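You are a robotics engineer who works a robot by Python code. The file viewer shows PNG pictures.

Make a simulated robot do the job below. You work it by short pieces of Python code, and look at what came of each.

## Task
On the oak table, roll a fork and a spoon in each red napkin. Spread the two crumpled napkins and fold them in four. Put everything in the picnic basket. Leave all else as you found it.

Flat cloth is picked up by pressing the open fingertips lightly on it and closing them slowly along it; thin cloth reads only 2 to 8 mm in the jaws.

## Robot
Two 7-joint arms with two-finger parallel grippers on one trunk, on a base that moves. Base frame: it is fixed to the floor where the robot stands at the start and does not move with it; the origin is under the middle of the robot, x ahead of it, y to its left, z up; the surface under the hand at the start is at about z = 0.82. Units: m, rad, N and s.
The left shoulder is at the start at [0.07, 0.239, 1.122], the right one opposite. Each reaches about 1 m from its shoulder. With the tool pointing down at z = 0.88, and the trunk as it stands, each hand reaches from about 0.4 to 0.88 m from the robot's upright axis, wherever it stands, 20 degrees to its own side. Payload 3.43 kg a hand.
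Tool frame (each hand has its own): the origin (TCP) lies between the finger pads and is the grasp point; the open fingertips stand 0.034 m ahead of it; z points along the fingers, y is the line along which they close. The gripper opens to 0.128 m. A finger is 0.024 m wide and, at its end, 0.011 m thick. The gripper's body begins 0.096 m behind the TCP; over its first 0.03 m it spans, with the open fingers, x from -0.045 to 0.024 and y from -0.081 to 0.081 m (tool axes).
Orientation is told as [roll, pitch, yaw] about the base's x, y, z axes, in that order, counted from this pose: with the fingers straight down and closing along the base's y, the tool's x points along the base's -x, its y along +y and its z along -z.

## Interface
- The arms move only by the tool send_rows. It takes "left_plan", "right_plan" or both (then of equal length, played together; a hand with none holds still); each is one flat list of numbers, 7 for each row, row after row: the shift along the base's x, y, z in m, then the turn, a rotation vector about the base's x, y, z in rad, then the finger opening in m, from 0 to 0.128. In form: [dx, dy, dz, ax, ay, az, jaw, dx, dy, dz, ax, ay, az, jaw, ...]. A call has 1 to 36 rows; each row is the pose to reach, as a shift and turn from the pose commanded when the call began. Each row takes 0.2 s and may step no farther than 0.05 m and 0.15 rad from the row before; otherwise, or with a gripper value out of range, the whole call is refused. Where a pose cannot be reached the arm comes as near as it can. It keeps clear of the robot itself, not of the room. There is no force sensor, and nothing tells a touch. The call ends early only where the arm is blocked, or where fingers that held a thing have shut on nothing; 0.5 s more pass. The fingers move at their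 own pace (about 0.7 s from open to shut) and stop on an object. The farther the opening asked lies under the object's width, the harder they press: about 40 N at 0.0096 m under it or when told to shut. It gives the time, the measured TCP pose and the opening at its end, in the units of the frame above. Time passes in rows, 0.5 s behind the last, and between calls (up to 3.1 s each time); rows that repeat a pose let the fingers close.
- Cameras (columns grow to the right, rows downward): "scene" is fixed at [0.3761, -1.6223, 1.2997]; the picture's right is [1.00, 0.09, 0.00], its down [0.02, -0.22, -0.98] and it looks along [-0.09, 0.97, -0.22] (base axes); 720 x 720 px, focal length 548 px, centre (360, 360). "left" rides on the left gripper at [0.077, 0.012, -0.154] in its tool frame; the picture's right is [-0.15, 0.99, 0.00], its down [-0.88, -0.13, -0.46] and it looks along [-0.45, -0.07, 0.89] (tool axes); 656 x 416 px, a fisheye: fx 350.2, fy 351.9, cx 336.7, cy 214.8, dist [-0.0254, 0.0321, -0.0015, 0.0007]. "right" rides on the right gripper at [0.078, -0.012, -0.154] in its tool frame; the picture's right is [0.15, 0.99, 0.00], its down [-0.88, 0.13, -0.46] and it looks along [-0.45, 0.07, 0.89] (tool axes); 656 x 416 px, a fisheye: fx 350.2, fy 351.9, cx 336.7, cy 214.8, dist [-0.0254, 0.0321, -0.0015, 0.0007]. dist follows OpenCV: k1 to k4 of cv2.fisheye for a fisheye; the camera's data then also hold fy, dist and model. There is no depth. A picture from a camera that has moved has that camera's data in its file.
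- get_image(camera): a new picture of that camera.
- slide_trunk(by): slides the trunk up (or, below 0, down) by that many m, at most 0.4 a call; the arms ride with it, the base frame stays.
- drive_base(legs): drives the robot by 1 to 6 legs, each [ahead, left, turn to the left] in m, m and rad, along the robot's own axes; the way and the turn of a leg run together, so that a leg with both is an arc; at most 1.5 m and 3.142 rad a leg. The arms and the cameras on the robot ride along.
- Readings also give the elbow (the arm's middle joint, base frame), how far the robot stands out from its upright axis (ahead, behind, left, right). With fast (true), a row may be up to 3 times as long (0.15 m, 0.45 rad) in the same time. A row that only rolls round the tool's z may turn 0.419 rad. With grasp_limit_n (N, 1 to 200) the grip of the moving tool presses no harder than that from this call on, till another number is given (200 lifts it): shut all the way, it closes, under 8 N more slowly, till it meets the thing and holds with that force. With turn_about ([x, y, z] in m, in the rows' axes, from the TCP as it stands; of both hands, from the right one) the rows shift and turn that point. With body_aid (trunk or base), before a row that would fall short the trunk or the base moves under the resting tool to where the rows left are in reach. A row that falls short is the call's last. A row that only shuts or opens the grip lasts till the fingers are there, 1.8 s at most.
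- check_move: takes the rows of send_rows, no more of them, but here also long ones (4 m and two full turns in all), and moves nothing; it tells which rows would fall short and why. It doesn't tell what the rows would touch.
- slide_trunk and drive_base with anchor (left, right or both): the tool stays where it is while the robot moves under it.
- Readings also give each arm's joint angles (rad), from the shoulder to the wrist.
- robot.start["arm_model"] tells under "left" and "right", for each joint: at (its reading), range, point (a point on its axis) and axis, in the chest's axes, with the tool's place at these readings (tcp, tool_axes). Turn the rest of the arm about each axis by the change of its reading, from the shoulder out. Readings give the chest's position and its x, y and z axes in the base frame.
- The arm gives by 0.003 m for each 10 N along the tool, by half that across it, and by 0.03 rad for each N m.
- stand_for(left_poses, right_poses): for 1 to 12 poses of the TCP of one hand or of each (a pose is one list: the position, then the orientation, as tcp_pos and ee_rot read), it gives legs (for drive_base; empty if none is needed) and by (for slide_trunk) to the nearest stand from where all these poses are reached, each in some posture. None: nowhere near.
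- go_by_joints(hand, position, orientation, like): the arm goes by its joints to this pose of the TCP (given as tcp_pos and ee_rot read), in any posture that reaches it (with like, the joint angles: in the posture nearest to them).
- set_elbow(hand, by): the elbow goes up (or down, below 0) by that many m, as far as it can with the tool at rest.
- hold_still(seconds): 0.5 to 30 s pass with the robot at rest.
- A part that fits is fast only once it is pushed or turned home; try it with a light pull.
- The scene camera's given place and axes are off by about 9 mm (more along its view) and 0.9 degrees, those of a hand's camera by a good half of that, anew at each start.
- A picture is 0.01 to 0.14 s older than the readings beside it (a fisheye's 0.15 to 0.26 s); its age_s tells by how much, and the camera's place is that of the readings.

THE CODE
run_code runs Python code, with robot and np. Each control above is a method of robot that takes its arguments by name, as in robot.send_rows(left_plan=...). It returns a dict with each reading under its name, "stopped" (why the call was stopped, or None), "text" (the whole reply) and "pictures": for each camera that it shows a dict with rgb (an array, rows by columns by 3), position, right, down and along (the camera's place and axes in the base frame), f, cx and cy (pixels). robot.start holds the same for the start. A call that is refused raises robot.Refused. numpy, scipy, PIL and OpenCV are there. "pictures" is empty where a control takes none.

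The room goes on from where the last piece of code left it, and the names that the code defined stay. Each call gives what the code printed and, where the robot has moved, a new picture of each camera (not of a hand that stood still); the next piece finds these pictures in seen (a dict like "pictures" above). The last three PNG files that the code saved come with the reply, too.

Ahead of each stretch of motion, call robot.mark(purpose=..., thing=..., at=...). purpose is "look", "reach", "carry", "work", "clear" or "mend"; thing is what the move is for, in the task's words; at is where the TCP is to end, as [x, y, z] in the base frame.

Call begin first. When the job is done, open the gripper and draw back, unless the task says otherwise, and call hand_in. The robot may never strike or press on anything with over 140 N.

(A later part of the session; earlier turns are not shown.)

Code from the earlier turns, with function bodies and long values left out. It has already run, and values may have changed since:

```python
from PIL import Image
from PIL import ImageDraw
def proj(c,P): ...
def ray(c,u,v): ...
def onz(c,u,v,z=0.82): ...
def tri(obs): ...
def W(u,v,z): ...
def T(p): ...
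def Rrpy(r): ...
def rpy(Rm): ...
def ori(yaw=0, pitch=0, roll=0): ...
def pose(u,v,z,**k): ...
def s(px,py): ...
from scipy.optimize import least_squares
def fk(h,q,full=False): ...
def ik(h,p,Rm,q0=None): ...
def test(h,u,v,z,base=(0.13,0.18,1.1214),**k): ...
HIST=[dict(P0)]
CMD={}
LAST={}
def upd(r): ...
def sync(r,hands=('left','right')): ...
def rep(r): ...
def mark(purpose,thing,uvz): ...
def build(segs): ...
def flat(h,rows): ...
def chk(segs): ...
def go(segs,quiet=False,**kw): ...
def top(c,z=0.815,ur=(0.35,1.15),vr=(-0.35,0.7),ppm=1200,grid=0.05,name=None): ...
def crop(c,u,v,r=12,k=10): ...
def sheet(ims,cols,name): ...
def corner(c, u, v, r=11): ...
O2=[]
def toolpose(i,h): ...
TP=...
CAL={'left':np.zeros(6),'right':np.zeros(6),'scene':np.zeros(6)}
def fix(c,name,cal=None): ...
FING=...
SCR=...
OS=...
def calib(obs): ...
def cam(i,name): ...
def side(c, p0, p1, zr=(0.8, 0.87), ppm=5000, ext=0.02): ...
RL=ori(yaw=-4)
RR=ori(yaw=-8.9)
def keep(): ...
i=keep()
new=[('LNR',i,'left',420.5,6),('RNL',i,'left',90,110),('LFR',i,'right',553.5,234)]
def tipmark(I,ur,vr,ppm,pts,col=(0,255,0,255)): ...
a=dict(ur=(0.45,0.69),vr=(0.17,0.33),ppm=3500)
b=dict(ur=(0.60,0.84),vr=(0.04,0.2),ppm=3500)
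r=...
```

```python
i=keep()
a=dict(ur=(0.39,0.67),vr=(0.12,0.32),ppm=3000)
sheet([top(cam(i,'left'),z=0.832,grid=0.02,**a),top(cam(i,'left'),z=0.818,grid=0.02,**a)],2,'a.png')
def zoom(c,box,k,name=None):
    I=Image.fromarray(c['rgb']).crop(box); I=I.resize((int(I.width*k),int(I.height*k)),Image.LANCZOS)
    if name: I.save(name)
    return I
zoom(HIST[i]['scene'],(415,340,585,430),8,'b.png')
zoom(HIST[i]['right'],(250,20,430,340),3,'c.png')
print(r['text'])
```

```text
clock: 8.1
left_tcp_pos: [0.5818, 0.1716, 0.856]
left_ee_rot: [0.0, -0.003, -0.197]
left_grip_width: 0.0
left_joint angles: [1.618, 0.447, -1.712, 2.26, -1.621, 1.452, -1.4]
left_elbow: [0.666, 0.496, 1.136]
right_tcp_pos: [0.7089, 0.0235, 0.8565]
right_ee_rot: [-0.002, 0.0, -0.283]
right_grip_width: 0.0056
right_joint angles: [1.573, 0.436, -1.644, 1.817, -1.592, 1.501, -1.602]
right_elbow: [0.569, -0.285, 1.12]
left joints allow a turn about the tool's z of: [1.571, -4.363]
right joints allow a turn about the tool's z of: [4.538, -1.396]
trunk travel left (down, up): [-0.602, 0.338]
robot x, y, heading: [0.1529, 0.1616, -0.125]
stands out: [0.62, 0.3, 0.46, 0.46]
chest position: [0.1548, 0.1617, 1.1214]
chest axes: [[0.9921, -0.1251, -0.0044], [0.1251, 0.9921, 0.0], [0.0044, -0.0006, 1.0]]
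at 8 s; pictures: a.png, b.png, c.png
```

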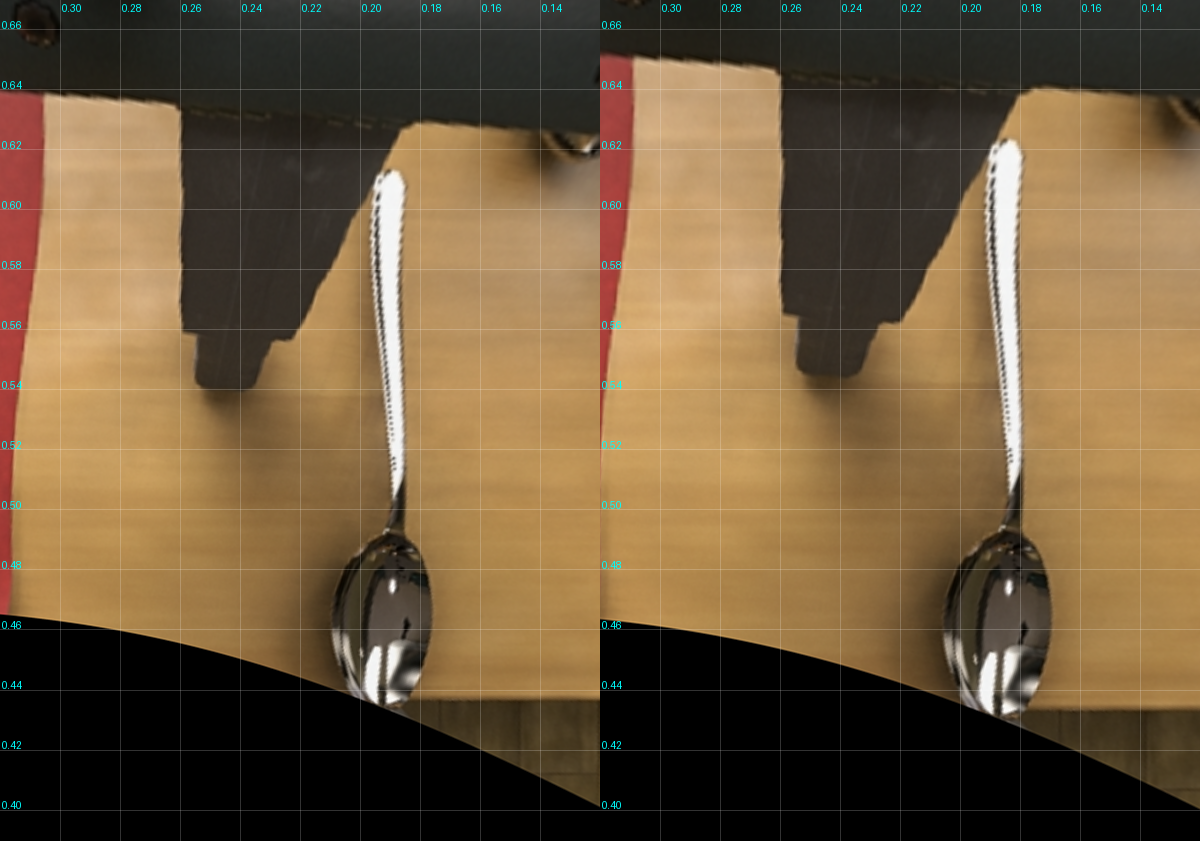

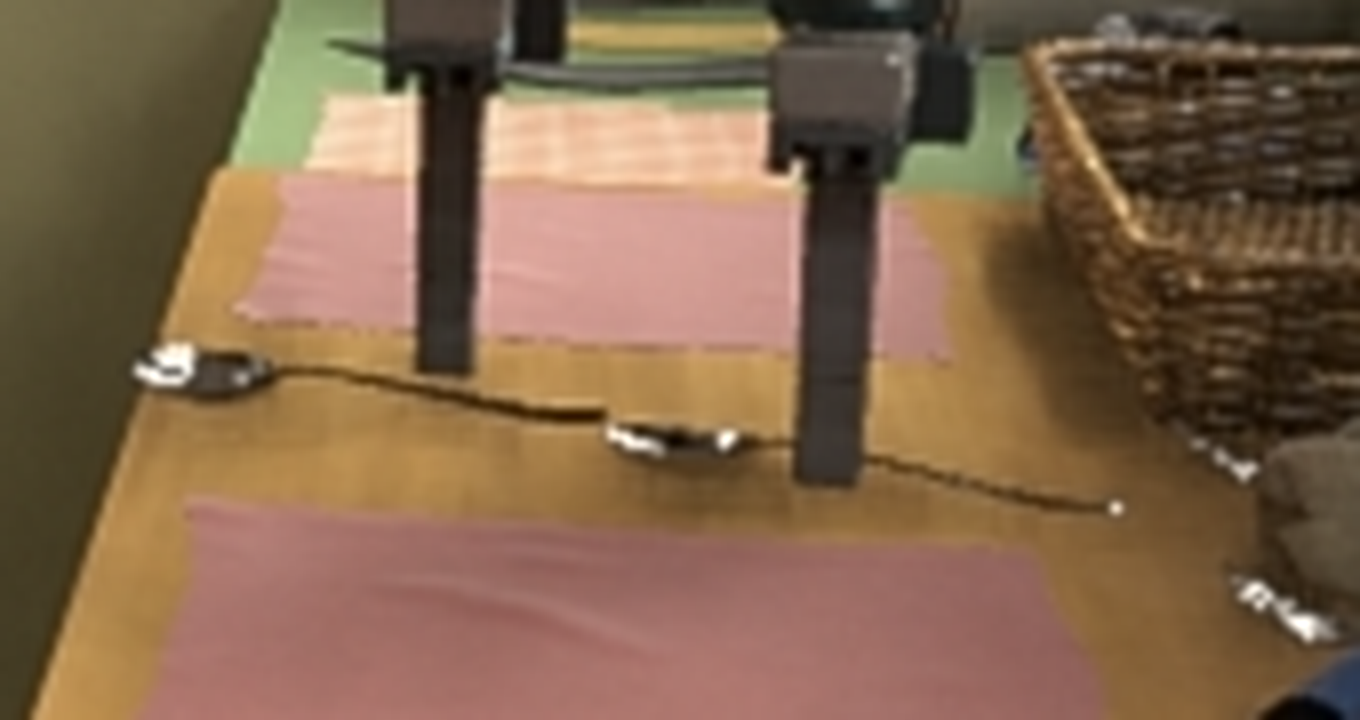

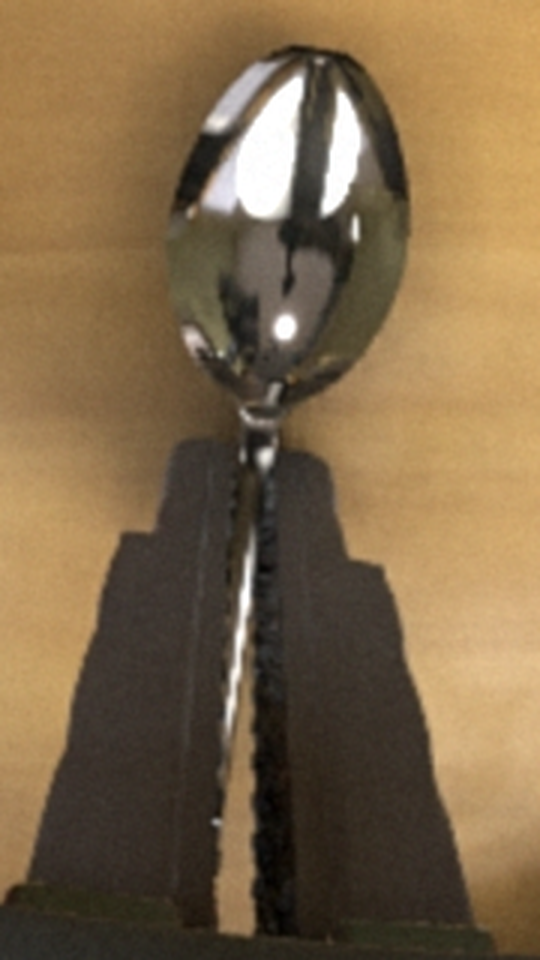

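```python
mark('mend','spoon',(0.535,0.188,0.853))
segs=[dict(left=((0.553,0.24,0.885),None,0.01),right=((0.70,0.11,0.885),None,None),step=0.015),
      dict(left=((0.536,0.189,0.88),ori(yaw=-2),0.032),right=((0.62,0.0,0.89),ori(yaw=-48),None)),
      dict(right=((0.55,-0.0915,0.875),ori(yaw=-90),None))]
chk(segs); r=go(segs)
```

```text
14 rows: every row is in reach
t 12.1 stopped: None
left uvz [0.534  0.188  0.8813] err mm [-2.  -1.   1.3] rot err [ 0.002 -0.    -0.004] jaw 0.032 q [ 1.67  0.3  -1.66  2.23 -1.54  1.46 -1.26]
right uvz [ 0.548  -0.0926  0.8764] err mm [-2.  -1.1  1.4] rot err [ 0.     0.002 -0.002] jaw 0.0056 q [ 1.65  1.04 -1.67  2.4  -1.57  1.52 -0.21]
at 12 s; pictures: scene, right, left
```

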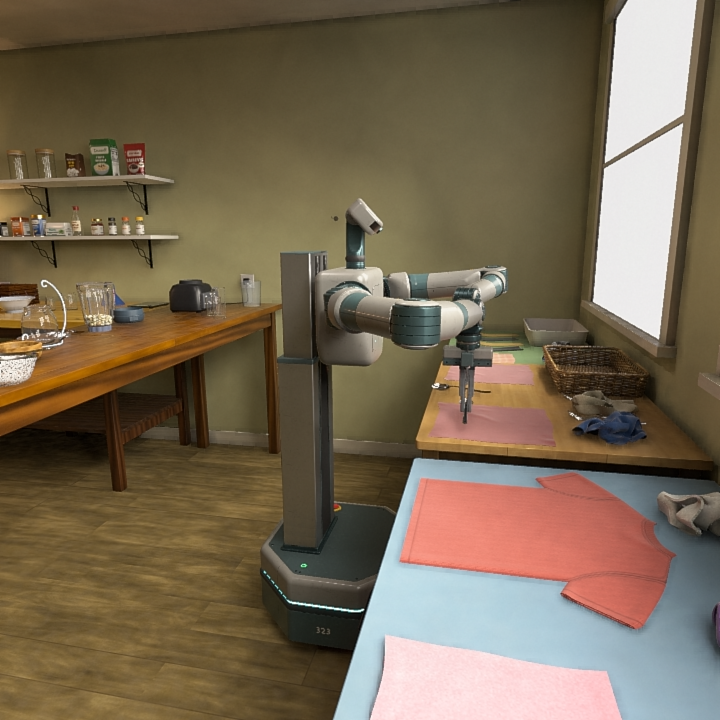

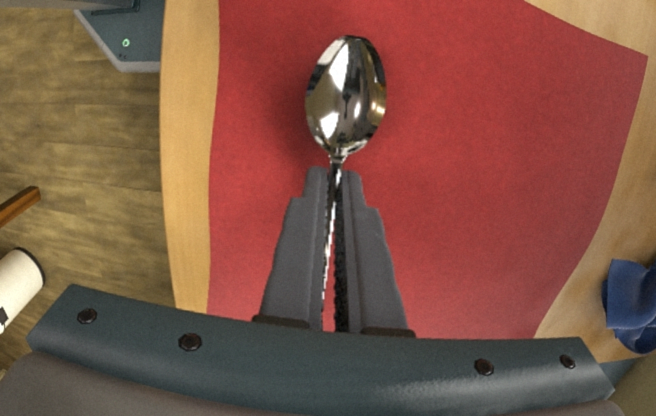

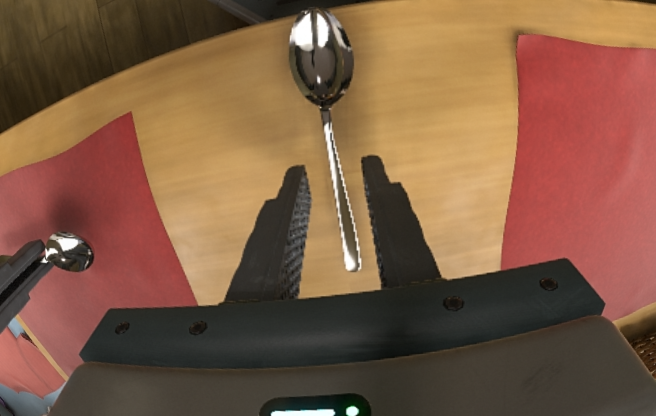

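```python
i=keep()
for h in CMD: CMD[h][0]=np.array(LAST[h+'_tcp_pos'])
a=dict(ur=(0.39,0.67),vr=(0.10,0.28),ppm=3000)
b=dict(ur=(0.42,0.70),vr=(-0.2,0.05),ppm=3000)
sheet([tipmark(top(cam(i,'left'),z=0.829,grid=0.02,**a),pts=[(0.534,0.188)],**a),top(cam(i,'right'),z=0.852,grid=0.02,**b)],2,'a.png')
```

```text
at 12 s; pictures: a.png
```

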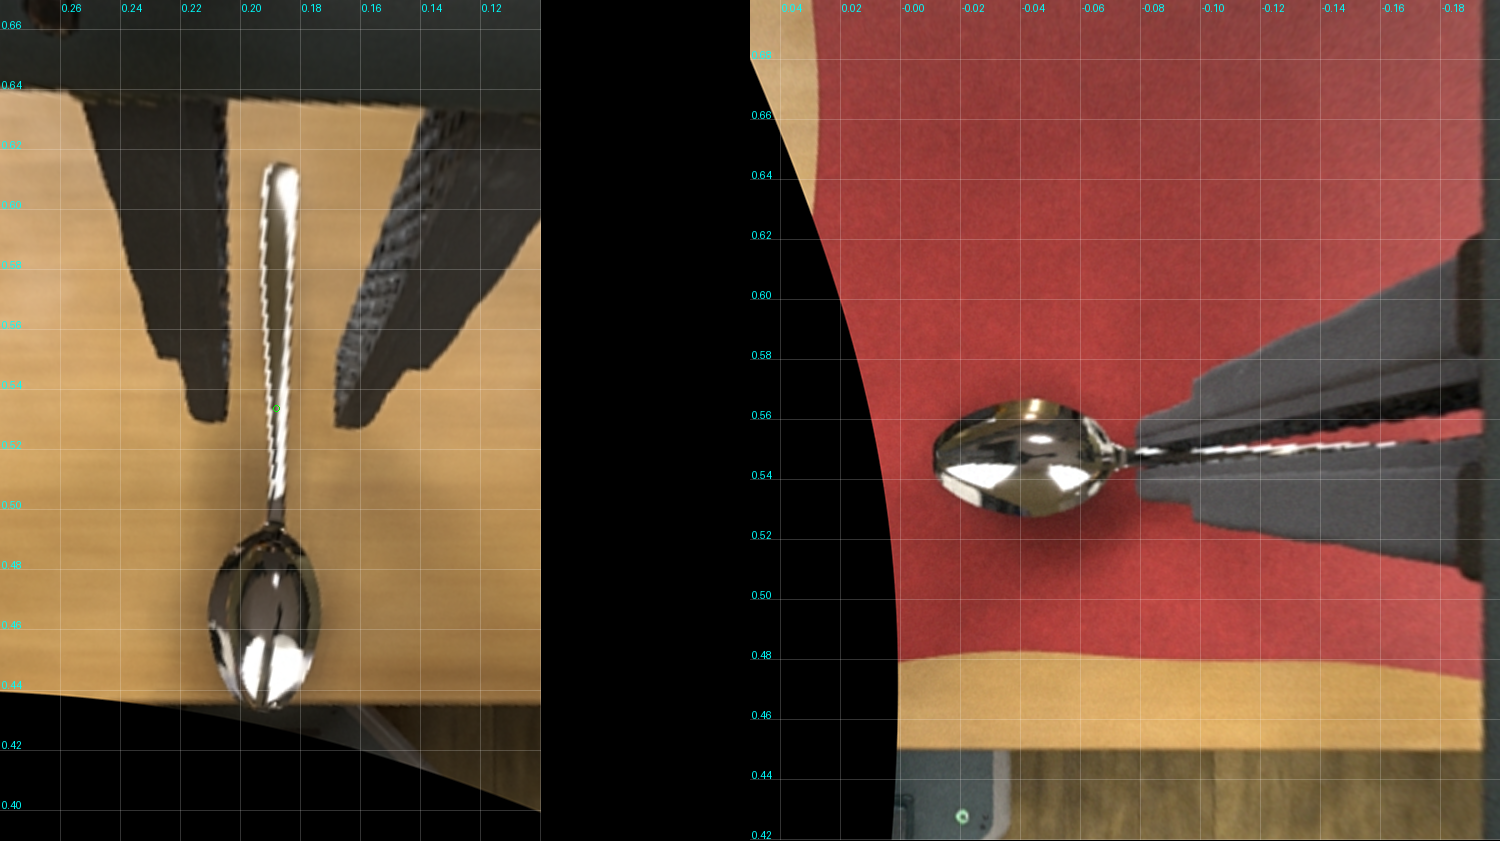

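```python
mark('mend','spoon',(0.534,0.188,0.854))
r=go([dict(left=((0.534,0.188,0.854),None,0.022),right=((0.548,-0.0925,0.8585),None,None),step=0.01),
      dict(left=(None,None,0.016),right=(None,None,None),n=1),
      dict(left=(None,None,0.0),right=(None,None,0.024),n=1),dict(left=(None,None,0.0),right=(None,None,0.024),n=2)],grasp_limit_n=7)
```

```text
t 14.6 stopped: None
left uvz [0.5339 0.1882 0.8546] err mm [-0.1  0.2  0.6] rot err [ 0.     0.    -0.004] jaw 0.0076 q [ 1.62  0.3  -1.7   2.23 -1.6   1.45 -1.25]
right uvz [ 0.5479 -0.0928  0.8581] err mm [-0.1 -0.3 -0.4] rot err [ 0.002  0.003 -0.002] jaw 0.0241 q [ 1.61  1.04 -1.68  2.4  -1.62  1.5  -0.21]
at 15 s; pictures: scene, right, left
```

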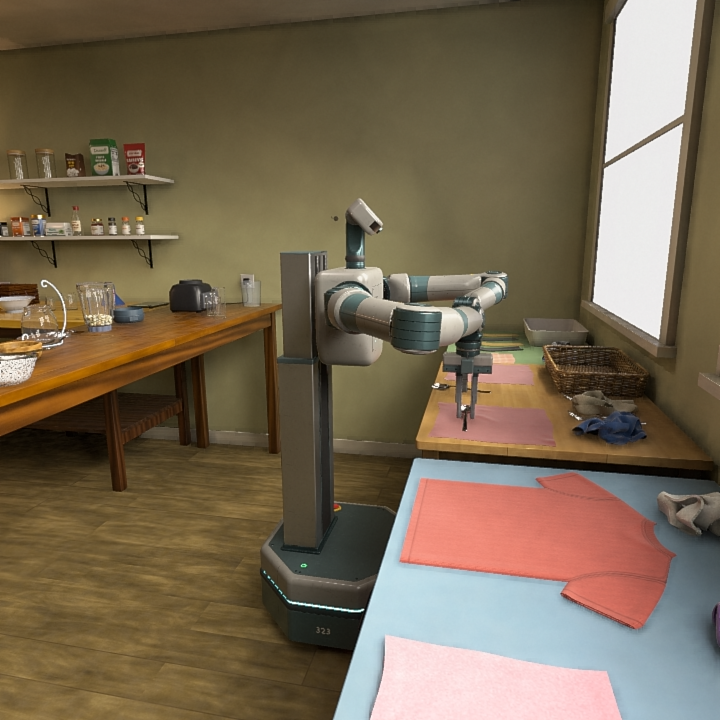

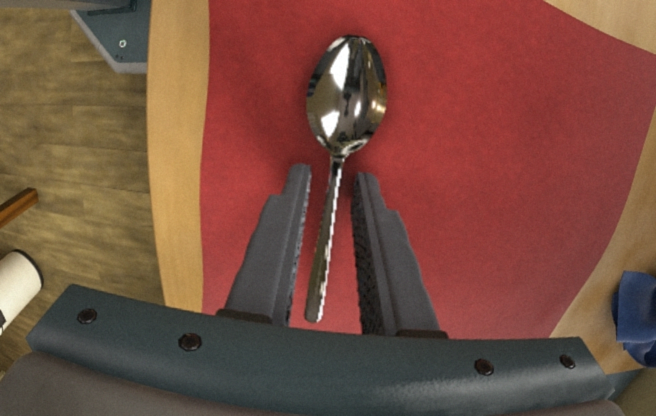

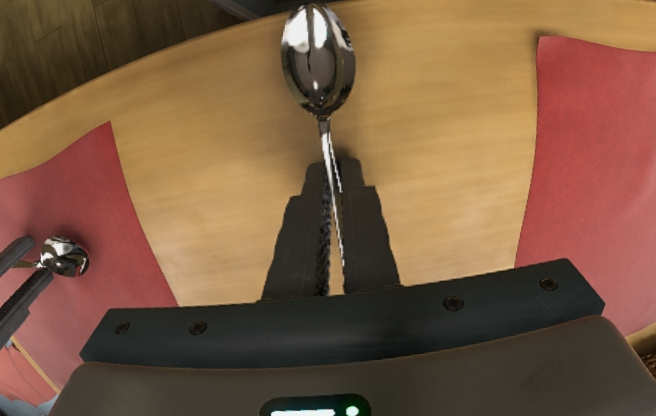

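```python
i=keep()
mark('carry','spoon',(0.548,0.4765,0.856))
segs=[dict(left=((0.538,0.195,0.882),None,None),right=((0.548,-0.0925,0.89),None,None),step=0.015),
      dict(left=((0.548,0.4765,0.882),ori(yaw=90),None),right=((0.89,-0.042,0.935),ori(yaw=-4.5),0.03)),
      dict(left=((0.548,0.4765,0.8565),None,None),right=((0.925,-0.040,0.915),None,None),step=0.01),
      dict(left=(None,None,None)),
      dict(left=(None,None,0.024),n=1)]
chk(segs); r=go(segs)
```

```text
22 rows: every row is in reach
t 20.1 stopped: None
left uvz [0.5482 0.4765 0.8568] err mm [0.2 0.  0.3] rot err [ 0.002  0.005 -0.001] jaw 0.0238 q [ 1.67  1.1  -1.76  2.39 -1.61  1.47 -0.29]
right uvz [ 0.9254 -0.0392  0.9144] err mm [ 0.4  0.8 -0.6] rot err [-0.002 -0.002 -0.003] jaw 0.03 q [ 1.64  0.35 -1.6   0.87 -1.53  1.6  -2.55]
at 20 s; pictures: scene, right, left
```

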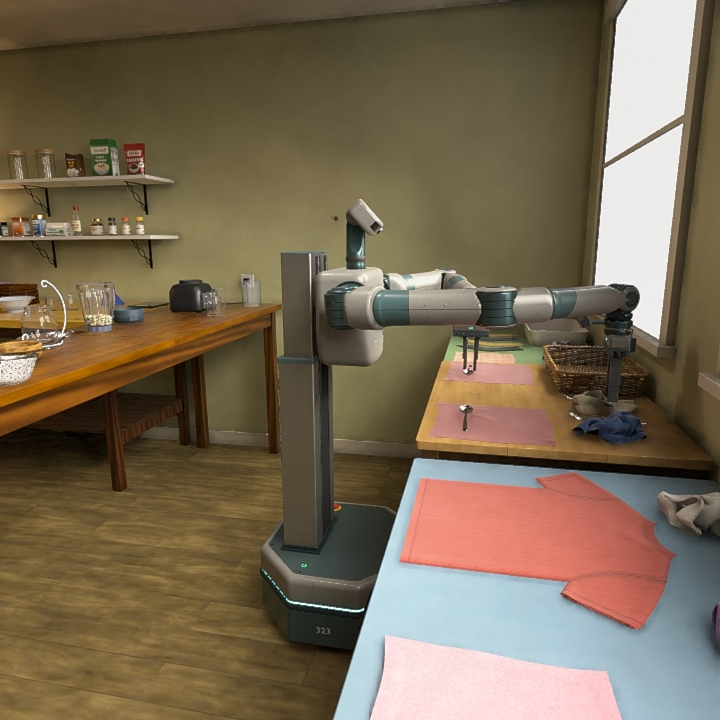

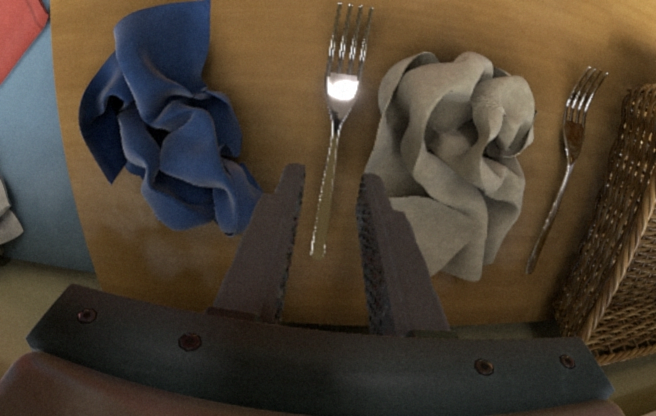

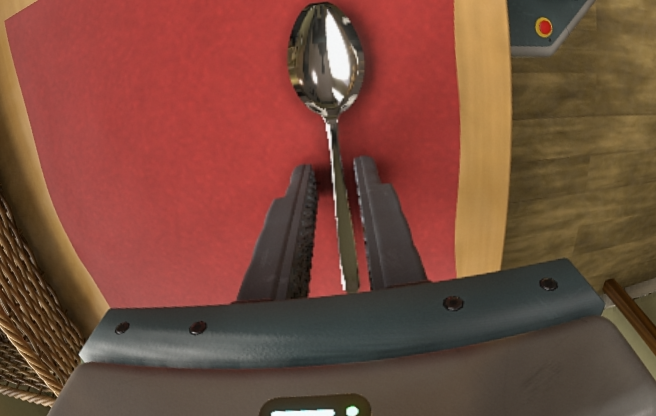

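```python
i=keep(); iF=i
a=dict(ur=(0.78,1.08),vr=(-0.26,0.26),ppm=2600)
top(cam(i,'right'),z=0.828,grid=0.02,name='a.png',**a)
zoom(HIST[i]['right'],(40,0,656,320),2.3,'b.png')
b=dict(ur=(0.44,0.70),vr=(0.3,0.62),ppm=3000)
top(cam(i,'left'),z=0.83,grid=0.02,name='c.png',**b)
c1=cam(1,'right'); c2=cam(i,'right')
print('fork1 neck',[np.round(T(x),4) if k==0 else x for k,x in enumerate(tri([(c1,297.5,256),(c2,335.5,130)]))])
print('fork1 end',[np.round(T(x),4) if k==0 else x for k,x in enumerate(tri([(c1,286,319),(c2,316.5,256)]))])
```

```text
fork1 neck [array([ 0.9025, -0.037 ,  0.8405]), [array([-1.3, -0.3]), array([2.2, 0.4])]]
fork1 end [array([ 1.003 , -0.0443,  0.8339]), [array([-1.9, -0.4]), array([3. , 0.5])]]
at 20 s; pictures: a.png, b.png, c.png
```

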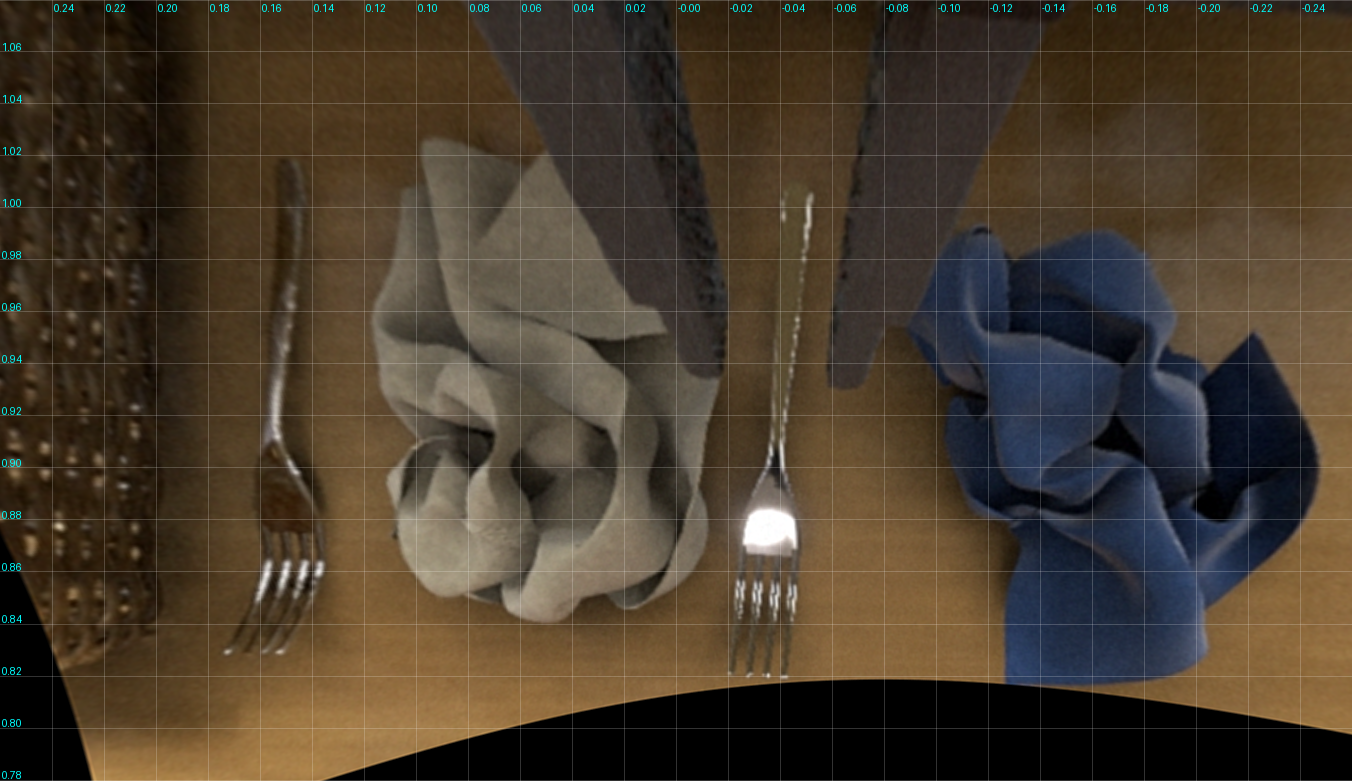

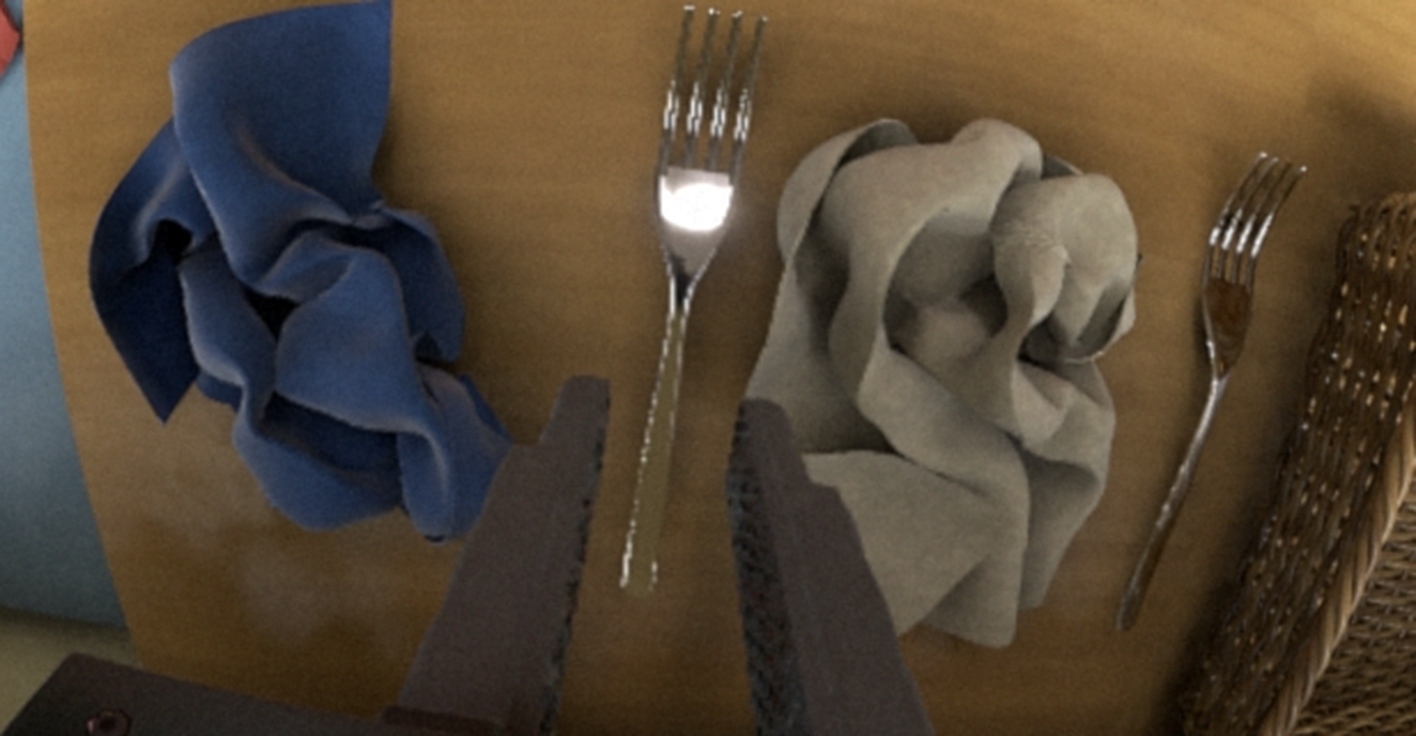

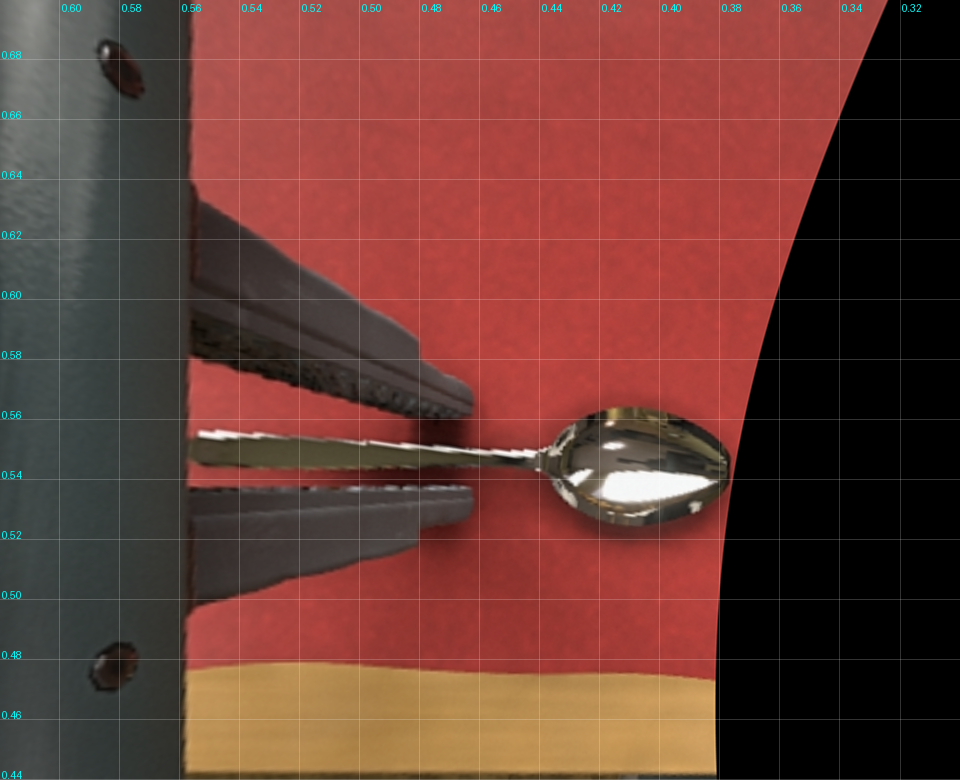

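```python
mark('reach','fork',(0.935,-0.0405,0.851))
r=go([dict(left=((0.548,0.4765,0.885),None,None),right=((0.9346,-0.0413,0.87),None,0.022),step=0.022),
      dict(left=((0.60,0.45,0.915),ori(yaw=66),None),right=((0.9346,-0.0413,0.8517),None,0.018),step=0.03),
      dict(right=(None,None,0.016),n=1),
      dict(right=(None,None,0.0),n=1),dict(right=(None,None,0.0),n=1)],grasp_limit_n=7)
```

```text
t 22.9 stopped: None
left uvz [0.5998 0.4503 0.9155] err mm [-0.2  0.3  0.5] rot err [ 0.002 -0.001 -0.001] jaw 0.0238 q [ 1.76  0.98 -1.69  2.24 -1.47  1.54 -0.74]
right uvz [ 0.9351 -0.0401  0.8548] err mm [0.5 1.2 3.1] rot err [ 0.002 -0.002 -0.003] jaw 0.0076 q [ 1.56  0.32 -1.61  0.79 -1.55  1.52 -2.59]
at 23 s; pictures: scene, right, left
```

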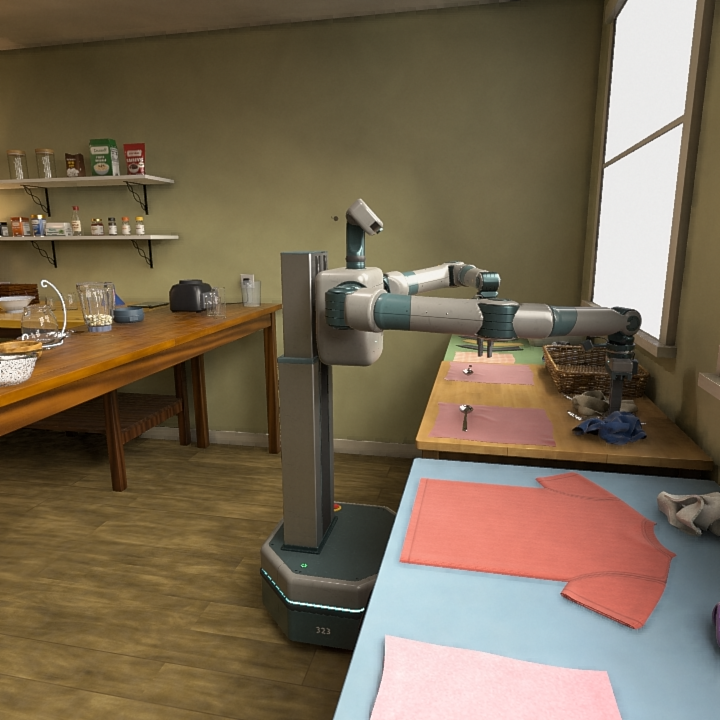

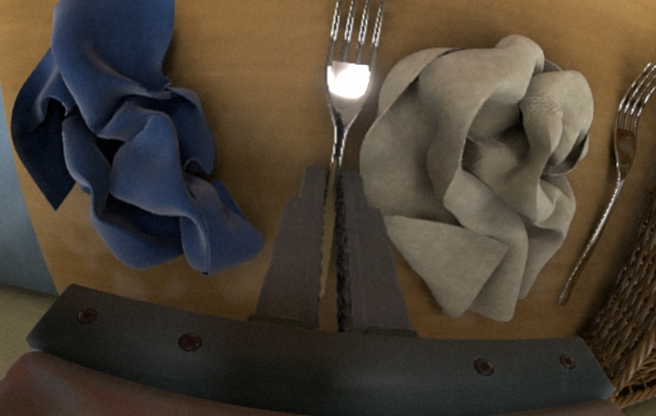

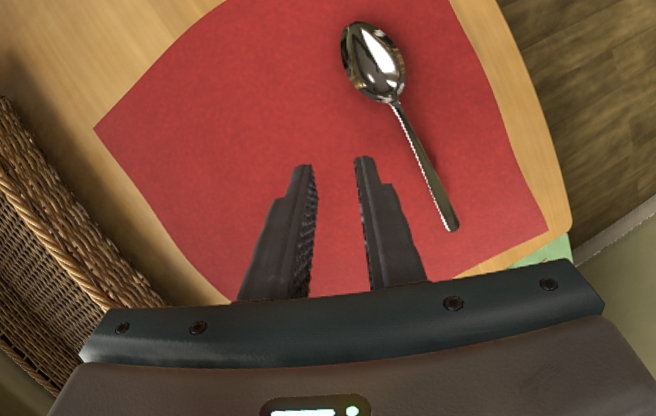

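```python
i=keep(); print(i,iF)
new=[('LFR',i,'left',93.5,128),('LNL',i,'left',549,230),('RFL',3,'right',230,279),('LFR',3,'right',582.5,264),('RNL',3,'left',49,123),('RFL',4,'right',646,56),('RNL',4,'left',132,111),('LNR',4,'left',518,34),('RNL',5,'left',109,121),('LNR',5,'left',538,36),('LFR',6,'left',5,21)]
N=[]
for nm,k,cn,u,v in new:
    try:
        x=corner(HIST[k][cn],u,v,r=9); N.append((nm,k,cn,x[0],x[1]))
    except Exception as e: print(nm,k,e)
sheet([crop(HIST[k][cn],u,v) for nm,k,cn,u,v in N],6,'a.png')
print(calib(O2+N[:-1]+OS))
sheet([zoom(HIST[iF]['right'],(520,40,656,400),2.6),zoom(HIST[1]['right'],(480,200,656,400),4),zoom(HIST[1]['left'],(110,180,260,310),4)],3,'b.png')
```

```text
7 6
res [ 0.8 -0.5 -0.5  0.4 -1.7 -0.1 -0.4 -0.1  0.  -0.4 -0.1  0.6 -1.8  0.2
 -2.  -0.8 -0.5 -0.5  0.9 -0.1  0.   0.7 -0.   0.   3.   0.3 -0.1  0.3
  1.2  0.5  0.2 -0.4  0.4  0.4  0.7 -0.3  0.5 -0.2  1.6 -0.4  0.7  0.3
  0.2  2.1  1.4 -0.2 -0.7 -0.1 -1.3  0.1  0.3 -1.  -2.1 -0.7  2.1  0.2
 -1.3 -0.   0.1 -0.8  0.  -0.1  0.  -0.   0.5  0.9  0.8 -0.6 -2.2  0.4
  1.   0.6  0.1 -0.2  0.   0.2  1.  -0.8  0.5 -0.2 -0.9  1.8 -0.6 -0.5
 -0.5 -0.6 -0.4  0.4 -1.   0.4 -0.3  0.2  0.2 -0.1  0.2 -0.1  0.4 -0.3
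 -0.1 -0.3 -0.5  0. ]
z 0.8185180859946083 +- 0.0009873020782087717 [ 0.0112  0.0643  0.0233  0.0524  0.0289 -0.1049]
left [-0.0005  0.0036 -0.0022 -0.0053  0.0009  0.0019]
right [0.0014 0.0005 0.0092 0.0042 0.0089 0.0031]
scene [ 0.0011 -0.004   0.0053  0.0046 -0.0002  0.0051]
{'LFL': array([0.7698, 0.6142, 0.8185]), 'LFR': array([0.7654, 0.3116, 0.8185]), 'LNL': array([0.4661, 0.6225, 0.8185]), 'LNR': array([0.4631, 0.3222, 0.8185]), 'RFL': array([0.7673, 0.0436, 0.8185]), 'RFR': array([ 0.7655, -0.2567,  0.8185]), 'RNL': array([0.4634, 0.0527, 0.8185]), 'RNR': array([ 0.4632, -0.253 ,  0.8185])}
at 23 s; pictures: a.png
```

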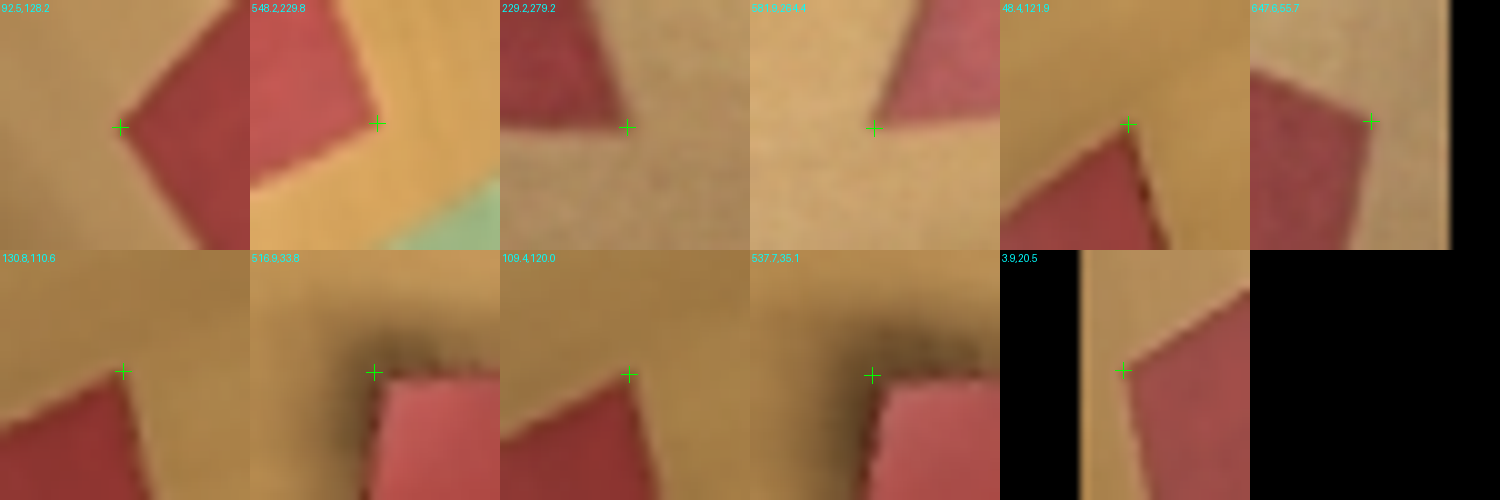

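```python
ALL=[o for o in O2+N[:-1]+OS if o[0] not in('LNR',)]
import inspect
def calib(obs,z0=0.8205):
    names=sorted({o[0] for o in obs}); x0=np.zeros(18+7+2*len(names)); x0[18:25]=[0.82,0.012,0.064,0.024,0.052,0.029,-0.105]
    for n,nm in enumerate(names):
        o=[o for o in obs if o[0]==nm][0]; x0[25+2*n:27+2*n]=onz(HIST[o[1]][o[2]],o[3],o[4],0.82)[:2]
    def f(x):
        cal={'left':x[:6],'right':x[6:12],'scene':x[12:18]}; r=[]
        for nm,i,cam_,u,v in obs:
            n=names.index(nm); r+=list((proj(fix(HIST[i][cam_],cam_,cal),[*x[25+2*n:27+2*n],x[18]])-[u,v])/0.8)
        for h,sx,sy,u,v in FING:
            p,Rm,j=TP[1][h]; r+=list((proj(fix(HIST[1][h],h,cal),p+Rm@[sx*x[19],sy*x[20],0.034])-[u,v])/0.7)
        for h,k,sy,u,v in SCR:
            p,Rm,j=TP[1][h]; r+=list((proj(fix(HIST[1][h],h,cal),p+Rm@[x[21],sy*x[22+k],x[24]])-[u,v])/1.5)
        for k,sp,sr in (('left',.003,.006),('right',.003,.006),('scene',.007,.01)): r+=list(cal[k][:3]/sp)+list(cal[k][3:]/sr)
        r+=[(x[20]-0.064)/0.0004,(x[21]-0.024)/0.002,(x[18]-z0)/0.0008]
        return np.array(r)
    R_=least_squares(f,x0,x_scale=0.003); x=R_.x
    print('rms',np.sqrt((R_.fun**2).mean()),'z',x[18],np.round(x[19:25],4))
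    for k,i in (('left',0),('right',6),('scene',12)): CAL[k]=x[i:i+6]; print(k,np.round(CAL[k],4))
    return {nm:np.round(T([*x[25+2*n:27+2*n],x[18]]),4) for n,nm in enumerate(names)}
print(calib(ALL))
a=dict(ur=(0.78,1.10),vr=(0.10,0.30),ppm=2000,grid=0.02)
sheet([top(cam(k,cn),z=0.895,**a) for k,cn in ((6,'right'),(1,'right'),(1,'left'))],3,'b.png')
a=dict(ur=(0.78,1.06),vr=(0.10,0.22),ppm=3000,grid=0.02)
sheet([top(cam(k,cn),z=0.827,**a) for k,cn in ((6,'right'),(1,'right'),(7,'right'))],3,'c.png')
```

```text
rms 0.7260858576782808 z 0.819477939956873 [ 0.0113  0.0647  0.023   0.0531  0.0293 -0.1055]
left [-0.0004  0.004  -0.0037 -0.0043  0.0011  0.0011]
right [0.0014 0.0007 0.008  0.0043 0.0086 0.003 ]
scene [ 0.0012 -0.0041  0.0033  0.0055 -0.0008  0.0059]
{'LFL': array([0.7691, 0.6145, 0.8195]), 'LFR': array([0.7651, 0.3115, 0.8195]), 'LNL': array([0.4653, 0.6225, 0.8195]), 'RFL': array([0.767 , 0.0436, 0.8195]), 'RFR': array([ 0.7651, -0.257 ,  0.8195]), 'RNL': array([0.4629, 0.0524, 0.8195]), 'RNR': array([ 0.4625, -0.2529,  0.8195])}
at 23 s; pictures: b.png, c.png
```

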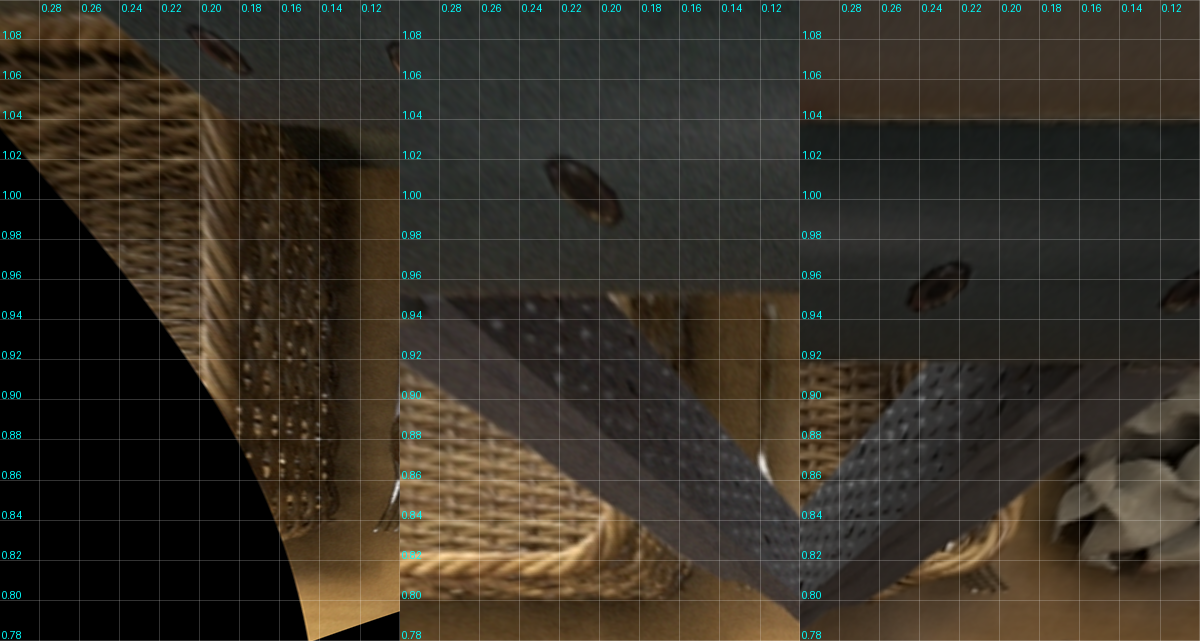

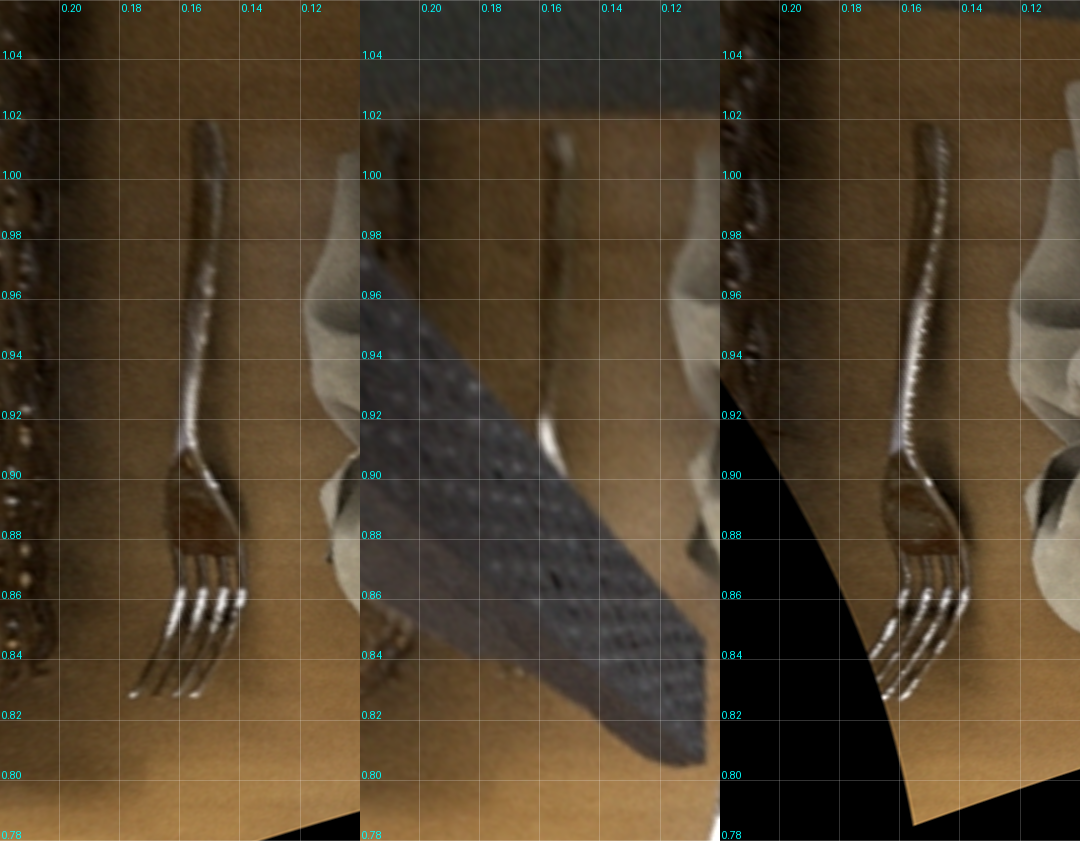

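```python
TZ=0.8205
def tip(uvz,Rm): return tuple(np.array(uvz)-0.034*T(Rm[:,2]))
RF2=ori(yaw=0,pitch=-8,roll=5)
mark('carry','fork',(0.548,-0.111,0.871))
segs=[dict(right=((0.925,-0.041,0.90),None,None),left=((0.63,0.43,0.935),ori(yaw=55),None),step=0.025),
      dict(right=((0.85,-0.05,0.93),ori(yaw=-15),None),left=((0.70,0.36,0.96),ori(yaw=35,pitch=-3),None)),
      dict(right=((0.58,-0.105,0.91),ori(yaw=-83),None),left=((0.88,0.17,0.965),ori(yaw=3,pitch=-8,roll=4),0.022)),
      dict(right=((0.548,-0.111,0.885),ori(yaw=-90),None),left=(tip((0.928,0.150,0.885),RF2),RF2,0.02),step=0.025)]
chk(segs)
chk(segs+[dict(left=(tip((0.936,0.1545,0.824),RF2),RF2,0.02))])
```

```text
17 rows: every row is in reach
19 rows: every row is in reach
at 23 s; pictures: scene
```

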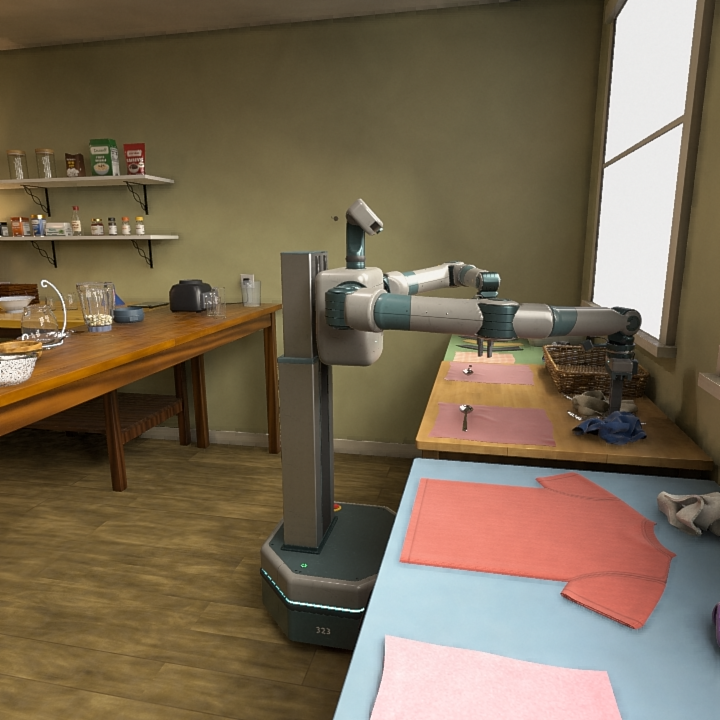

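```python
r=go(segs)
```

```text
t 27.8 stopped: None
left uvz [0.924  0.147  0.9191] err mm [ 0.7 -0.1  0.6] rot err [-0.001 -0.002 -0.   ] jaw 0.0195 q [ 1.66 -0.13 -1.68  0.63 -1.58  1.52 -2.4 ]
right uvz [ 0.5491 -0.111   0.8847] err mm [ 1.1 -0.  -0.3] rot err [ 0.     0.005 -0.002] jaw 0.0076 q [ 1.68  1.09 -1.67  2.4  -1.54  1.54 -0.27]
at 28 s; pictures: scene, right, left
```

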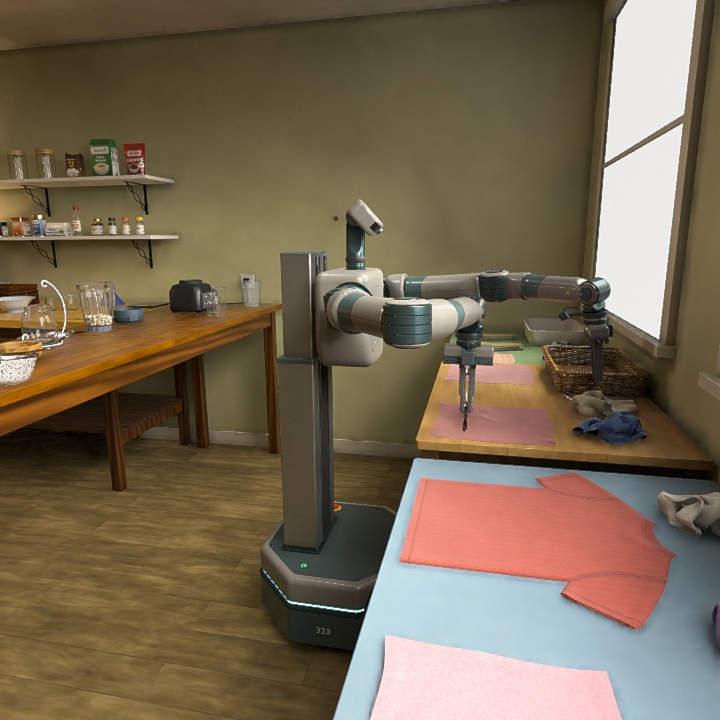

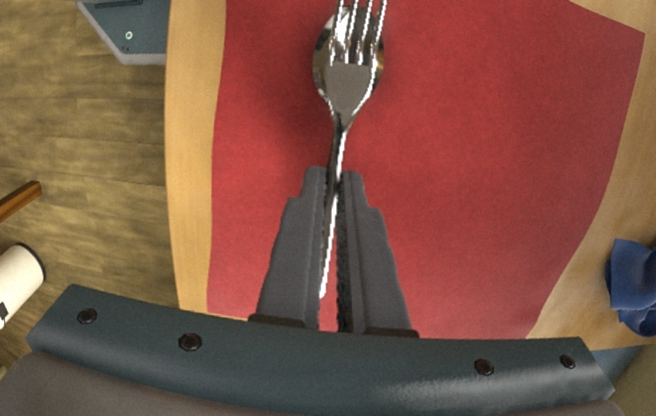

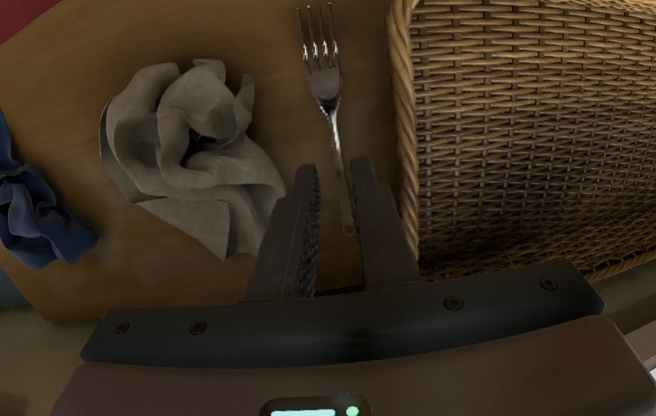

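```python
i=keep()
a=dict(ur=(0.80,1.06),vr=(0.10,0.24),ppm=3000,grid=0.02)
def br(I,g=1.8): return Image.fromarray(np.clip(np.array(I).astype(float)*g,0,255).astype(np.uint8))
sheet([br(top(cam(i,'left'),z=0.827,**a)),br(top(cam(i,'left'),z=0.895,**a))],2,'a.png')
b=dict(ur=(0.50,0.60),vr=(-0.22,0.04),ppm=4000,grid=0.02)
sheet([top(cam(i,'right'),z=0.857,**b),top(cam(5,'right'),z=0.835,**b)],1,'b.png')
```

```text
at 28 s; pictures: a.png, b.png
```

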